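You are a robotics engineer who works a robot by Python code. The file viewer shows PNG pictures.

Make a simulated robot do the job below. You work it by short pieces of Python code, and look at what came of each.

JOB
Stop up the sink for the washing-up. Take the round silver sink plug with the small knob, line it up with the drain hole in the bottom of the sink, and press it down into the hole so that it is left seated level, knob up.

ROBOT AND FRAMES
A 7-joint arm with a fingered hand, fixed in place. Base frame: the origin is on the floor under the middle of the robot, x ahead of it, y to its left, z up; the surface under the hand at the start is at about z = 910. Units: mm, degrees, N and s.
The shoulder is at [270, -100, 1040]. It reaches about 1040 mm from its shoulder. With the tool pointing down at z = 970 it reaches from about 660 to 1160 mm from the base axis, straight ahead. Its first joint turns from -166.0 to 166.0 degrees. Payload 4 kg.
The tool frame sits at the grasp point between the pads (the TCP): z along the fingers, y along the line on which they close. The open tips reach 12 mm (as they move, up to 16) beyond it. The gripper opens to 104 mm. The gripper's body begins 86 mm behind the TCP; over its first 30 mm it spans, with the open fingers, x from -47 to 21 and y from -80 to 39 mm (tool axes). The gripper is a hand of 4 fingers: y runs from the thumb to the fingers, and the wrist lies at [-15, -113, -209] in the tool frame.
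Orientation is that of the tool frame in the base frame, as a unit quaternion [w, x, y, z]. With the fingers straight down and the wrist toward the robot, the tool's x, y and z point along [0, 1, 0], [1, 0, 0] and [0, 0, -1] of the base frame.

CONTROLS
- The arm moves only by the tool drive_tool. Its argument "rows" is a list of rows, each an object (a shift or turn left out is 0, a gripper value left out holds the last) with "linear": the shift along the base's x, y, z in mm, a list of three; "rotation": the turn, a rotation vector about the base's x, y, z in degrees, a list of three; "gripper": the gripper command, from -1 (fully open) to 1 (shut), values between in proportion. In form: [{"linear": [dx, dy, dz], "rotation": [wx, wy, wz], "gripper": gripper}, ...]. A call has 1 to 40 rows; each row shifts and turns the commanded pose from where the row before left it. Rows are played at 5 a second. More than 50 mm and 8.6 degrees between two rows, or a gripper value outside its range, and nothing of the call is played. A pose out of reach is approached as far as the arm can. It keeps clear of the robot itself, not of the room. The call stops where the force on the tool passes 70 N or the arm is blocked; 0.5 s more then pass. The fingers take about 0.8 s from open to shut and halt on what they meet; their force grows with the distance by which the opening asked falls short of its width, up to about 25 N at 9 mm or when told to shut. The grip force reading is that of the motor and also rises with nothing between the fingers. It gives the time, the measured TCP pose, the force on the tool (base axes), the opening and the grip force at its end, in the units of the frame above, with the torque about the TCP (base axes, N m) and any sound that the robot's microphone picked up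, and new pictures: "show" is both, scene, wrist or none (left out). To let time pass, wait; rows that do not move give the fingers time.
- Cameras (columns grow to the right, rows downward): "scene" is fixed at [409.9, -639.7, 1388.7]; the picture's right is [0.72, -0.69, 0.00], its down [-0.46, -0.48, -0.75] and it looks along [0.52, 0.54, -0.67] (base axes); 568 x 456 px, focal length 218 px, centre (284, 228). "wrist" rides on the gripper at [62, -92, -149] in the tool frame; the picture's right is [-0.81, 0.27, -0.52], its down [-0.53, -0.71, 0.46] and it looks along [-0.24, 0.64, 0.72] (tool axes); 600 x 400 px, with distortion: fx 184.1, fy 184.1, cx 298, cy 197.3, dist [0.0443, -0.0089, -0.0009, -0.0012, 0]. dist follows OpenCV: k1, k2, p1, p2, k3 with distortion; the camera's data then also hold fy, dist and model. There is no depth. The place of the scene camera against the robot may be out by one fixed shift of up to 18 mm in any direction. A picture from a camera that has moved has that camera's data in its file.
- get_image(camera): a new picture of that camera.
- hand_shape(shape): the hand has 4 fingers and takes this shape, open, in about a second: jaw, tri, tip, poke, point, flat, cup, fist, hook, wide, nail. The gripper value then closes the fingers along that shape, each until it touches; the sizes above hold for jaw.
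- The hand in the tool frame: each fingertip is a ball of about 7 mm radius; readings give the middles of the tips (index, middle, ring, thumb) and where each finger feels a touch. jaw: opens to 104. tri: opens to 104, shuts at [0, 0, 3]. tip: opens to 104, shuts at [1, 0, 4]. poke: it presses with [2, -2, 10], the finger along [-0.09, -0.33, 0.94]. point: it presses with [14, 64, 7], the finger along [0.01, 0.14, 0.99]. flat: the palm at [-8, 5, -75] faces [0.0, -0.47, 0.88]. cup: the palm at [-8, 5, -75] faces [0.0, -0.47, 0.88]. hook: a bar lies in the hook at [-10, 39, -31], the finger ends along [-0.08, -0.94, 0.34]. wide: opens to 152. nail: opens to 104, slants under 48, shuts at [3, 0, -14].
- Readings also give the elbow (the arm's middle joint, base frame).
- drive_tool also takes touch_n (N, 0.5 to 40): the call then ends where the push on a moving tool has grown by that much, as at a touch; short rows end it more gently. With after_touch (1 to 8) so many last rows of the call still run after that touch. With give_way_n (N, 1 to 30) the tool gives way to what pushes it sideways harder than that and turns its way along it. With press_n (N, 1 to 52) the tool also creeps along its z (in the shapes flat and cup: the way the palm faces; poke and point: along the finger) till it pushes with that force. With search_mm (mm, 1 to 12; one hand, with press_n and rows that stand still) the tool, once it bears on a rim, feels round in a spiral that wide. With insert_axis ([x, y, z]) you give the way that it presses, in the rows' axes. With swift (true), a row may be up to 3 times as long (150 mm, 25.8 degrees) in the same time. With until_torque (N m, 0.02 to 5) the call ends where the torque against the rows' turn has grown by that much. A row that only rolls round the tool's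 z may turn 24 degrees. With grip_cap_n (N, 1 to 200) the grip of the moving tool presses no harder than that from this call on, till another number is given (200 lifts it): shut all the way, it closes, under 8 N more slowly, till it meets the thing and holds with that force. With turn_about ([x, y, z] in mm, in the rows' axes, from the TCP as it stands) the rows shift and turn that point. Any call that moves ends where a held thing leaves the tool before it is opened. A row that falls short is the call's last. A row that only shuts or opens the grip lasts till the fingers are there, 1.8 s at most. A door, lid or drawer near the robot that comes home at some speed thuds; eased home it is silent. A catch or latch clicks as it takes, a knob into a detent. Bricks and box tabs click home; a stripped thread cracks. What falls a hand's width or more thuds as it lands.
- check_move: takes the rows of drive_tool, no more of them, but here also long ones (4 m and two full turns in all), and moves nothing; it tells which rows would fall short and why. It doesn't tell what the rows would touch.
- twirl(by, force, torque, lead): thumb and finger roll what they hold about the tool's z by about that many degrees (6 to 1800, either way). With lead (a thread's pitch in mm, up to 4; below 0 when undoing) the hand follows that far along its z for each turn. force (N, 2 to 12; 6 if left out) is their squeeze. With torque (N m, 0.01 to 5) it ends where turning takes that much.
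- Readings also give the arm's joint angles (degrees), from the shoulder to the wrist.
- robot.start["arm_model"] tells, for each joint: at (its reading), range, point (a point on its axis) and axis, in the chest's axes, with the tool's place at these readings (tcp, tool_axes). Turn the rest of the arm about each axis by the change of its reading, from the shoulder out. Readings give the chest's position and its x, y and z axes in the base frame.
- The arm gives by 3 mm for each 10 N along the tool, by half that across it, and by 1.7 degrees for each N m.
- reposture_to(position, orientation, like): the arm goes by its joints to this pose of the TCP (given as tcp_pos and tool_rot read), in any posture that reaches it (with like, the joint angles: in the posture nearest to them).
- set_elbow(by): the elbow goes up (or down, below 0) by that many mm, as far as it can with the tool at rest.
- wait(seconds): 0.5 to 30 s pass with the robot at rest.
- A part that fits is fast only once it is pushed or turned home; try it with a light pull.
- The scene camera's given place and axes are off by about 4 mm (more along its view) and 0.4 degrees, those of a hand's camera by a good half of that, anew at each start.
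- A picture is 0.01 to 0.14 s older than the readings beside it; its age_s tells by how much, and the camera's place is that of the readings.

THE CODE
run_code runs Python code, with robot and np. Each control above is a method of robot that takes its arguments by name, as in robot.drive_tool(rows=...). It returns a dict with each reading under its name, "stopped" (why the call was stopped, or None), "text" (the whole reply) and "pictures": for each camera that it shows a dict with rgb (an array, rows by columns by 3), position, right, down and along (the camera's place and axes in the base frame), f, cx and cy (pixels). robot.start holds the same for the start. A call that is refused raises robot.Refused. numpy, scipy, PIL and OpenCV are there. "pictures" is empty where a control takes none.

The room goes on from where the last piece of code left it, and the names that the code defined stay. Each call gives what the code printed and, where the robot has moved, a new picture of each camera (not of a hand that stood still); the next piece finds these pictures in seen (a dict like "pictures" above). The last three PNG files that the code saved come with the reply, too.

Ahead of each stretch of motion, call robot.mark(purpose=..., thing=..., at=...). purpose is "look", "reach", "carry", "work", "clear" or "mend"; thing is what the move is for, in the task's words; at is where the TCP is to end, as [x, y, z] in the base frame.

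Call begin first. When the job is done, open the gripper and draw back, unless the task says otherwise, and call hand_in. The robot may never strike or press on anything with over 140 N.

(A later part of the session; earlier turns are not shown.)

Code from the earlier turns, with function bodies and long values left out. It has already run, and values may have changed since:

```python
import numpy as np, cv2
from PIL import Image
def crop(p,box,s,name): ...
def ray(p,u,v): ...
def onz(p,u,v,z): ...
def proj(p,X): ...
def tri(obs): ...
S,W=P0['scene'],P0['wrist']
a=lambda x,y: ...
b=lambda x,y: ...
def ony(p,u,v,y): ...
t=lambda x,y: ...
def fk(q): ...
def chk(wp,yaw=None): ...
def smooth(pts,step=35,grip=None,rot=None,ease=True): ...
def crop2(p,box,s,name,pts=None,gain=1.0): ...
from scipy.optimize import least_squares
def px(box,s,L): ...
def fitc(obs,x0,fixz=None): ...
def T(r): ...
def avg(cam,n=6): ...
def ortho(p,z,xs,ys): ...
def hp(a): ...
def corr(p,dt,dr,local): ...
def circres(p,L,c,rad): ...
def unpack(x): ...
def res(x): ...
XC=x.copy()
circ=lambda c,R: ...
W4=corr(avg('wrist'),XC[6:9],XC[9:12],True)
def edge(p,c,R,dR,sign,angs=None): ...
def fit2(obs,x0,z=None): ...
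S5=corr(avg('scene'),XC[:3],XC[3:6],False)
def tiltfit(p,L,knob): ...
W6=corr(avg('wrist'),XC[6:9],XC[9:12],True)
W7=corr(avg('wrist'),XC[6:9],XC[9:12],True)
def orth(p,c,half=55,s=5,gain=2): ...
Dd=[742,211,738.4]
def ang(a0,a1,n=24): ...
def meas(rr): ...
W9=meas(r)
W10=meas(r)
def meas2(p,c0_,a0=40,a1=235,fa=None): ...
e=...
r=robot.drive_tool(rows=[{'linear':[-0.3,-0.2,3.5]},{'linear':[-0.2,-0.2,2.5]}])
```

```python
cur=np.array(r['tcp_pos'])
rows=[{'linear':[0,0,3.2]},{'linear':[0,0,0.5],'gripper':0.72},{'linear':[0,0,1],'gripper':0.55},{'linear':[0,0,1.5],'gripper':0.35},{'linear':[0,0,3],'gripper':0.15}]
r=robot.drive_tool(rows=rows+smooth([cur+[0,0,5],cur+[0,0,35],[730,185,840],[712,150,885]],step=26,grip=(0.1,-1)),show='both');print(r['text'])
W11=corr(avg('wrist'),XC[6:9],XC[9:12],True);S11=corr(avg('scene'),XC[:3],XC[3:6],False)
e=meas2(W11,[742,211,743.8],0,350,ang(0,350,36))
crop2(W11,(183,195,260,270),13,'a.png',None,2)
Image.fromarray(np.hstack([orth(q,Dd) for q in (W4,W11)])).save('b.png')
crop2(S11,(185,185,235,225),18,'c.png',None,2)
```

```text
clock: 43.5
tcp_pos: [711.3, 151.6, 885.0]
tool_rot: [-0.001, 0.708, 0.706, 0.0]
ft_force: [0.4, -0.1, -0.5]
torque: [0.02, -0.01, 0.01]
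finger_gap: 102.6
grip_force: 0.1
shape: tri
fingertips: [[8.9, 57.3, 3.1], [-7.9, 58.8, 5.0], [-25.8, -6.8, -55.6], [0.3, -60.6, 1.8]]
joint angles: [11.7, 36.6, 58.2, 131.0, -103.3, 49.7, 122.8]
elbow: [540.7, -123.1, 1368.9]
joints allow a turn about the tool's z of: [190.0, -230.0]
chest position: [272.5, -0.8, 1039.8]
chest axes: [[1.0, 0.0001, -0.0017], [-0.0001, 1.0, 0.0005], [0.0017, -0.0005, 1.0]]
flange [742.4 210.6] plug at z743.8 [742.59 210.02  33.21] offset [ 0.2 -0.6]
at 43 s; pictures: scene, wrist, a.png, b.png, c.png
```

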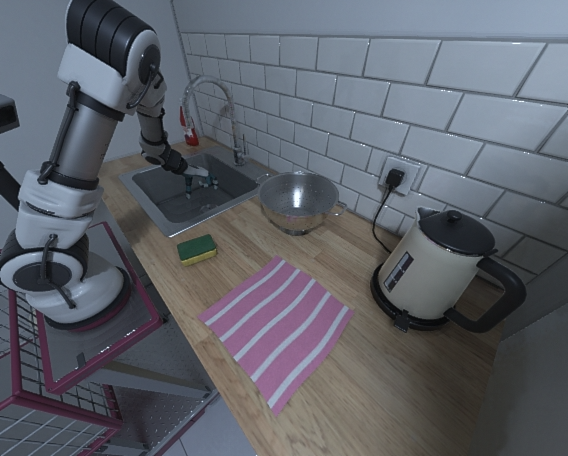

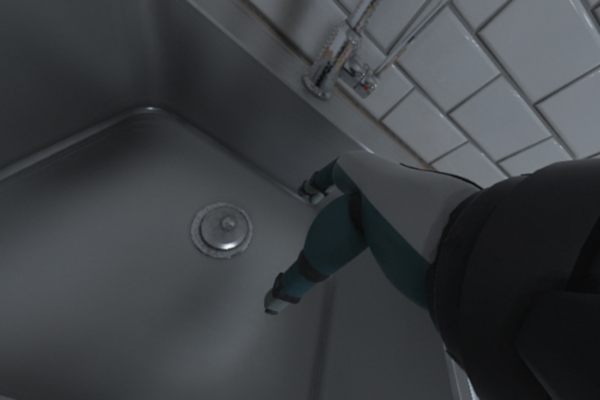

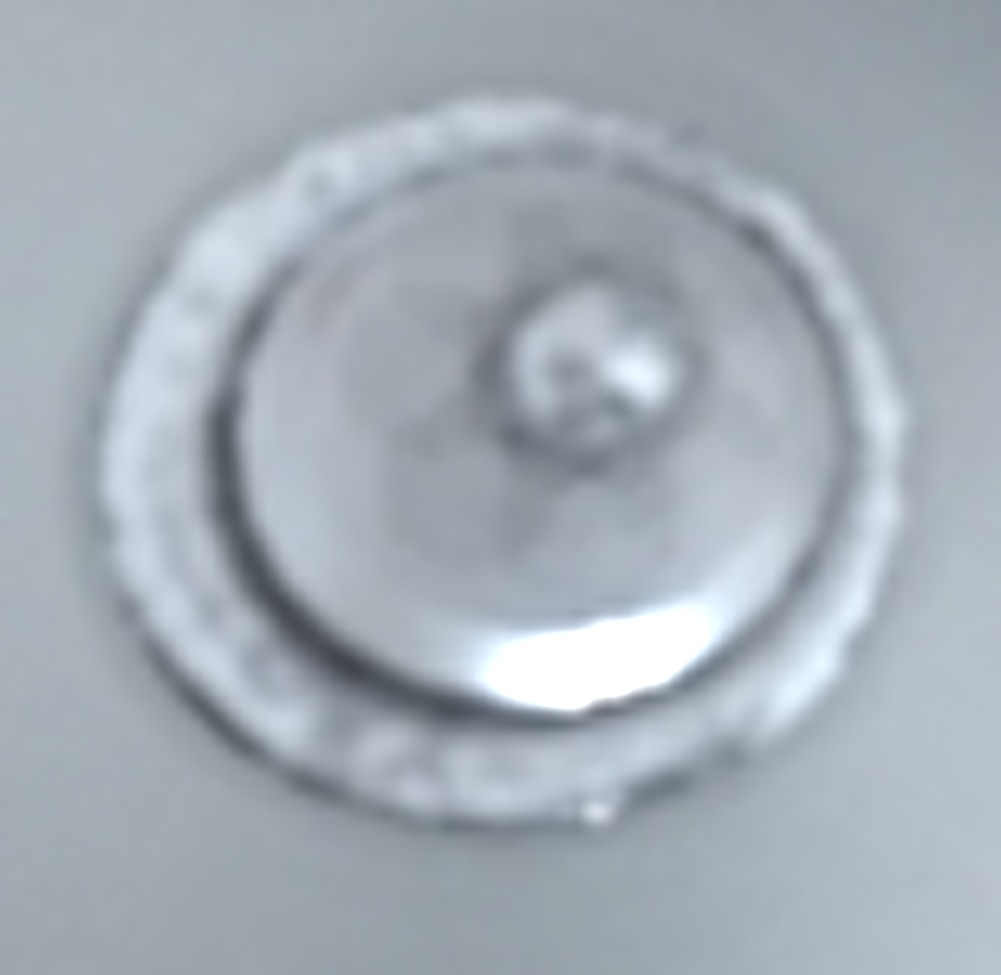

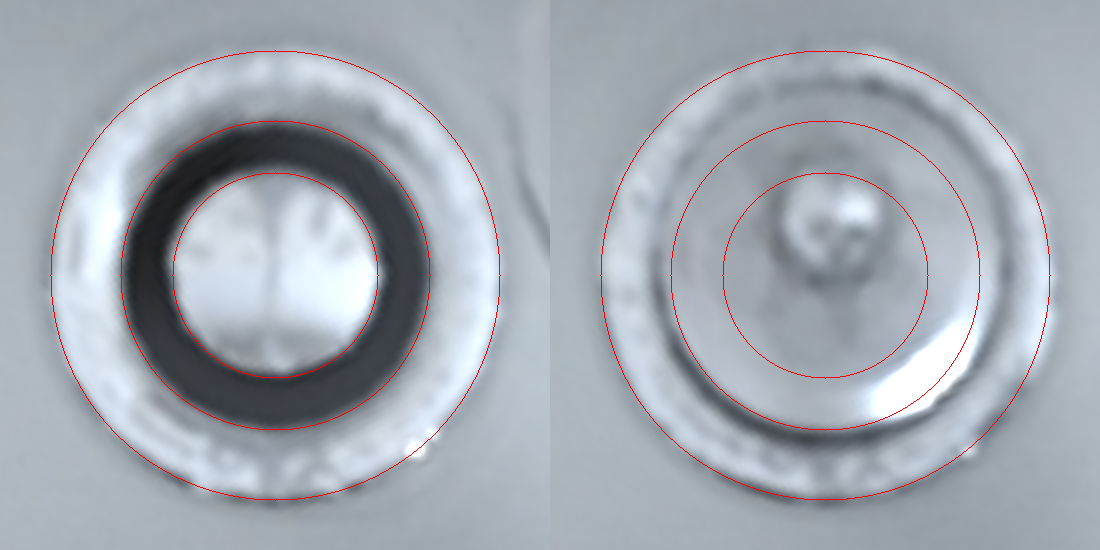

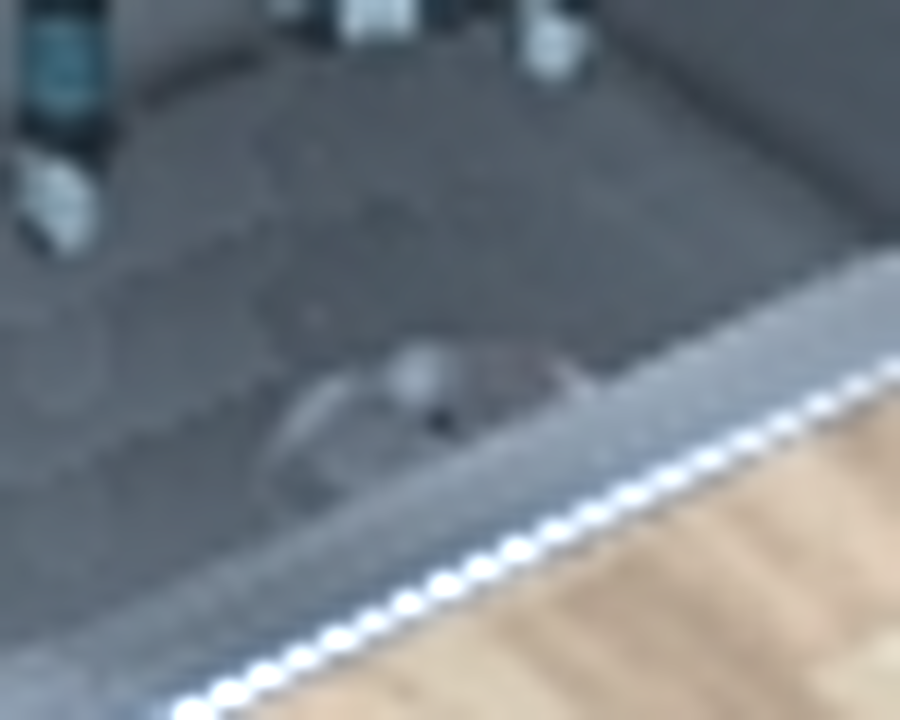

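```python
A=np.asarray(S['rgb'],float);B=np.asarray(S11['rgb'],float)
B2=B*(A[280:450,280:560].mean()/B[280:450,280:560].mean())
d=np.abs(A-B2).mean(2)
Image.fromarray(cv2.resize(np.clip(d*5,0,255).astype(np.uint8),None,fx=2,fy=2)).save('a.png')
ims=[cv2.resize(np.asarray(q['rgb'],np.float32)[222:275,168:228],None,fx=9,fy=9,interpolation=cv2.INTER_CUBIC) for q in (S,S5,S11)]
Image.fromarray((np.hstack(ims)*1.4).clip(0,255).astype(np.uint8)).save('b.png')
kn=px((183,195),13,[(594,368)])[0]
print('knob',onz(W11,*kn,760.5).round(1),tri([(W11,*kn),(S11,*px((185,185),18,[(425,380)])[0])]))
```

```text
knob [743.2 209.8 760.5] (array([740.4, 209.9, 767.1]), [0.1, 0.1])
at 43 s; pictures: a.png, b.png
```

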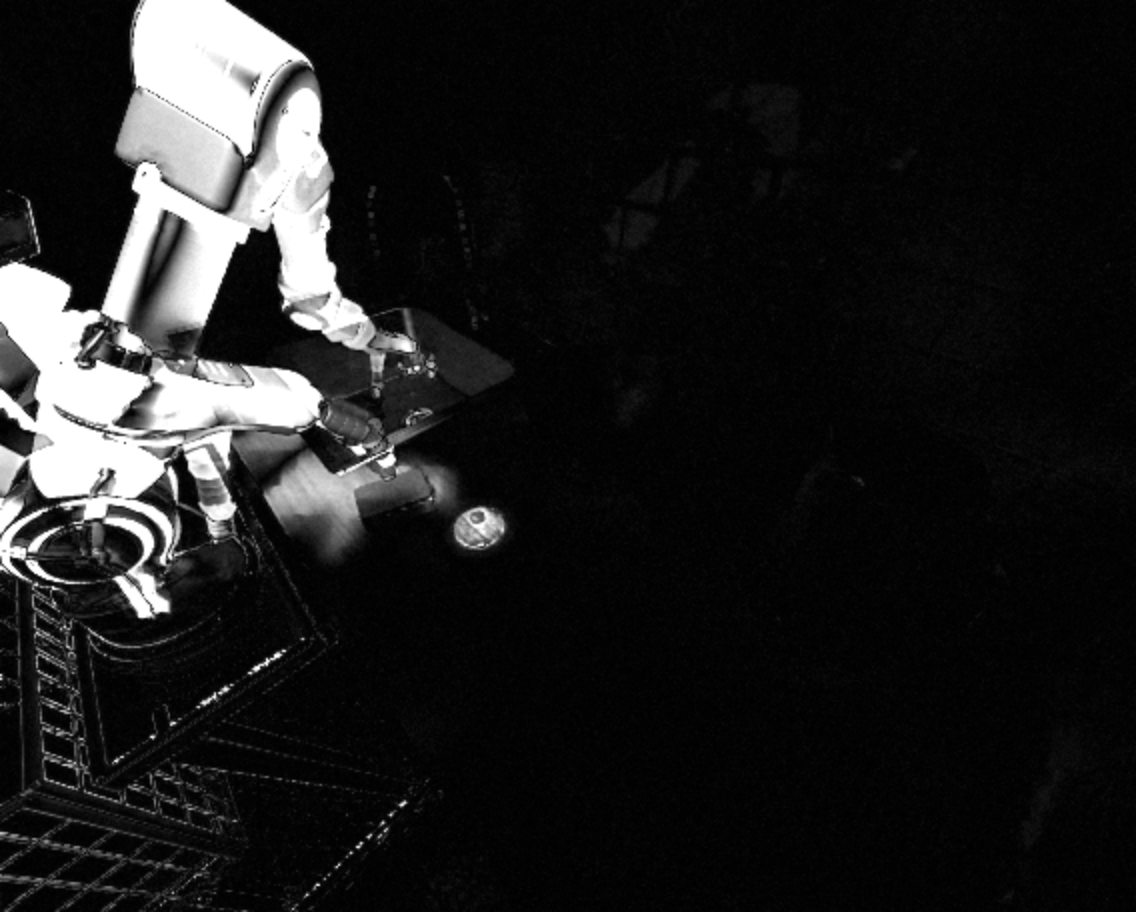

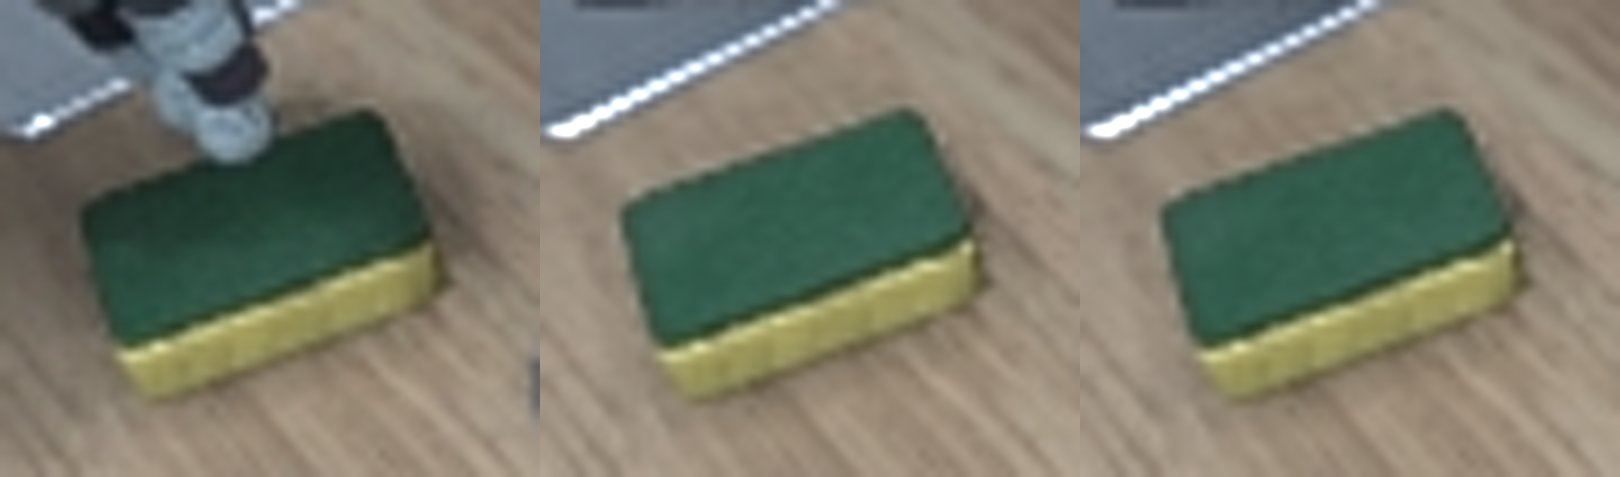

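Request:
hand_in()

```text
Handed in.
```

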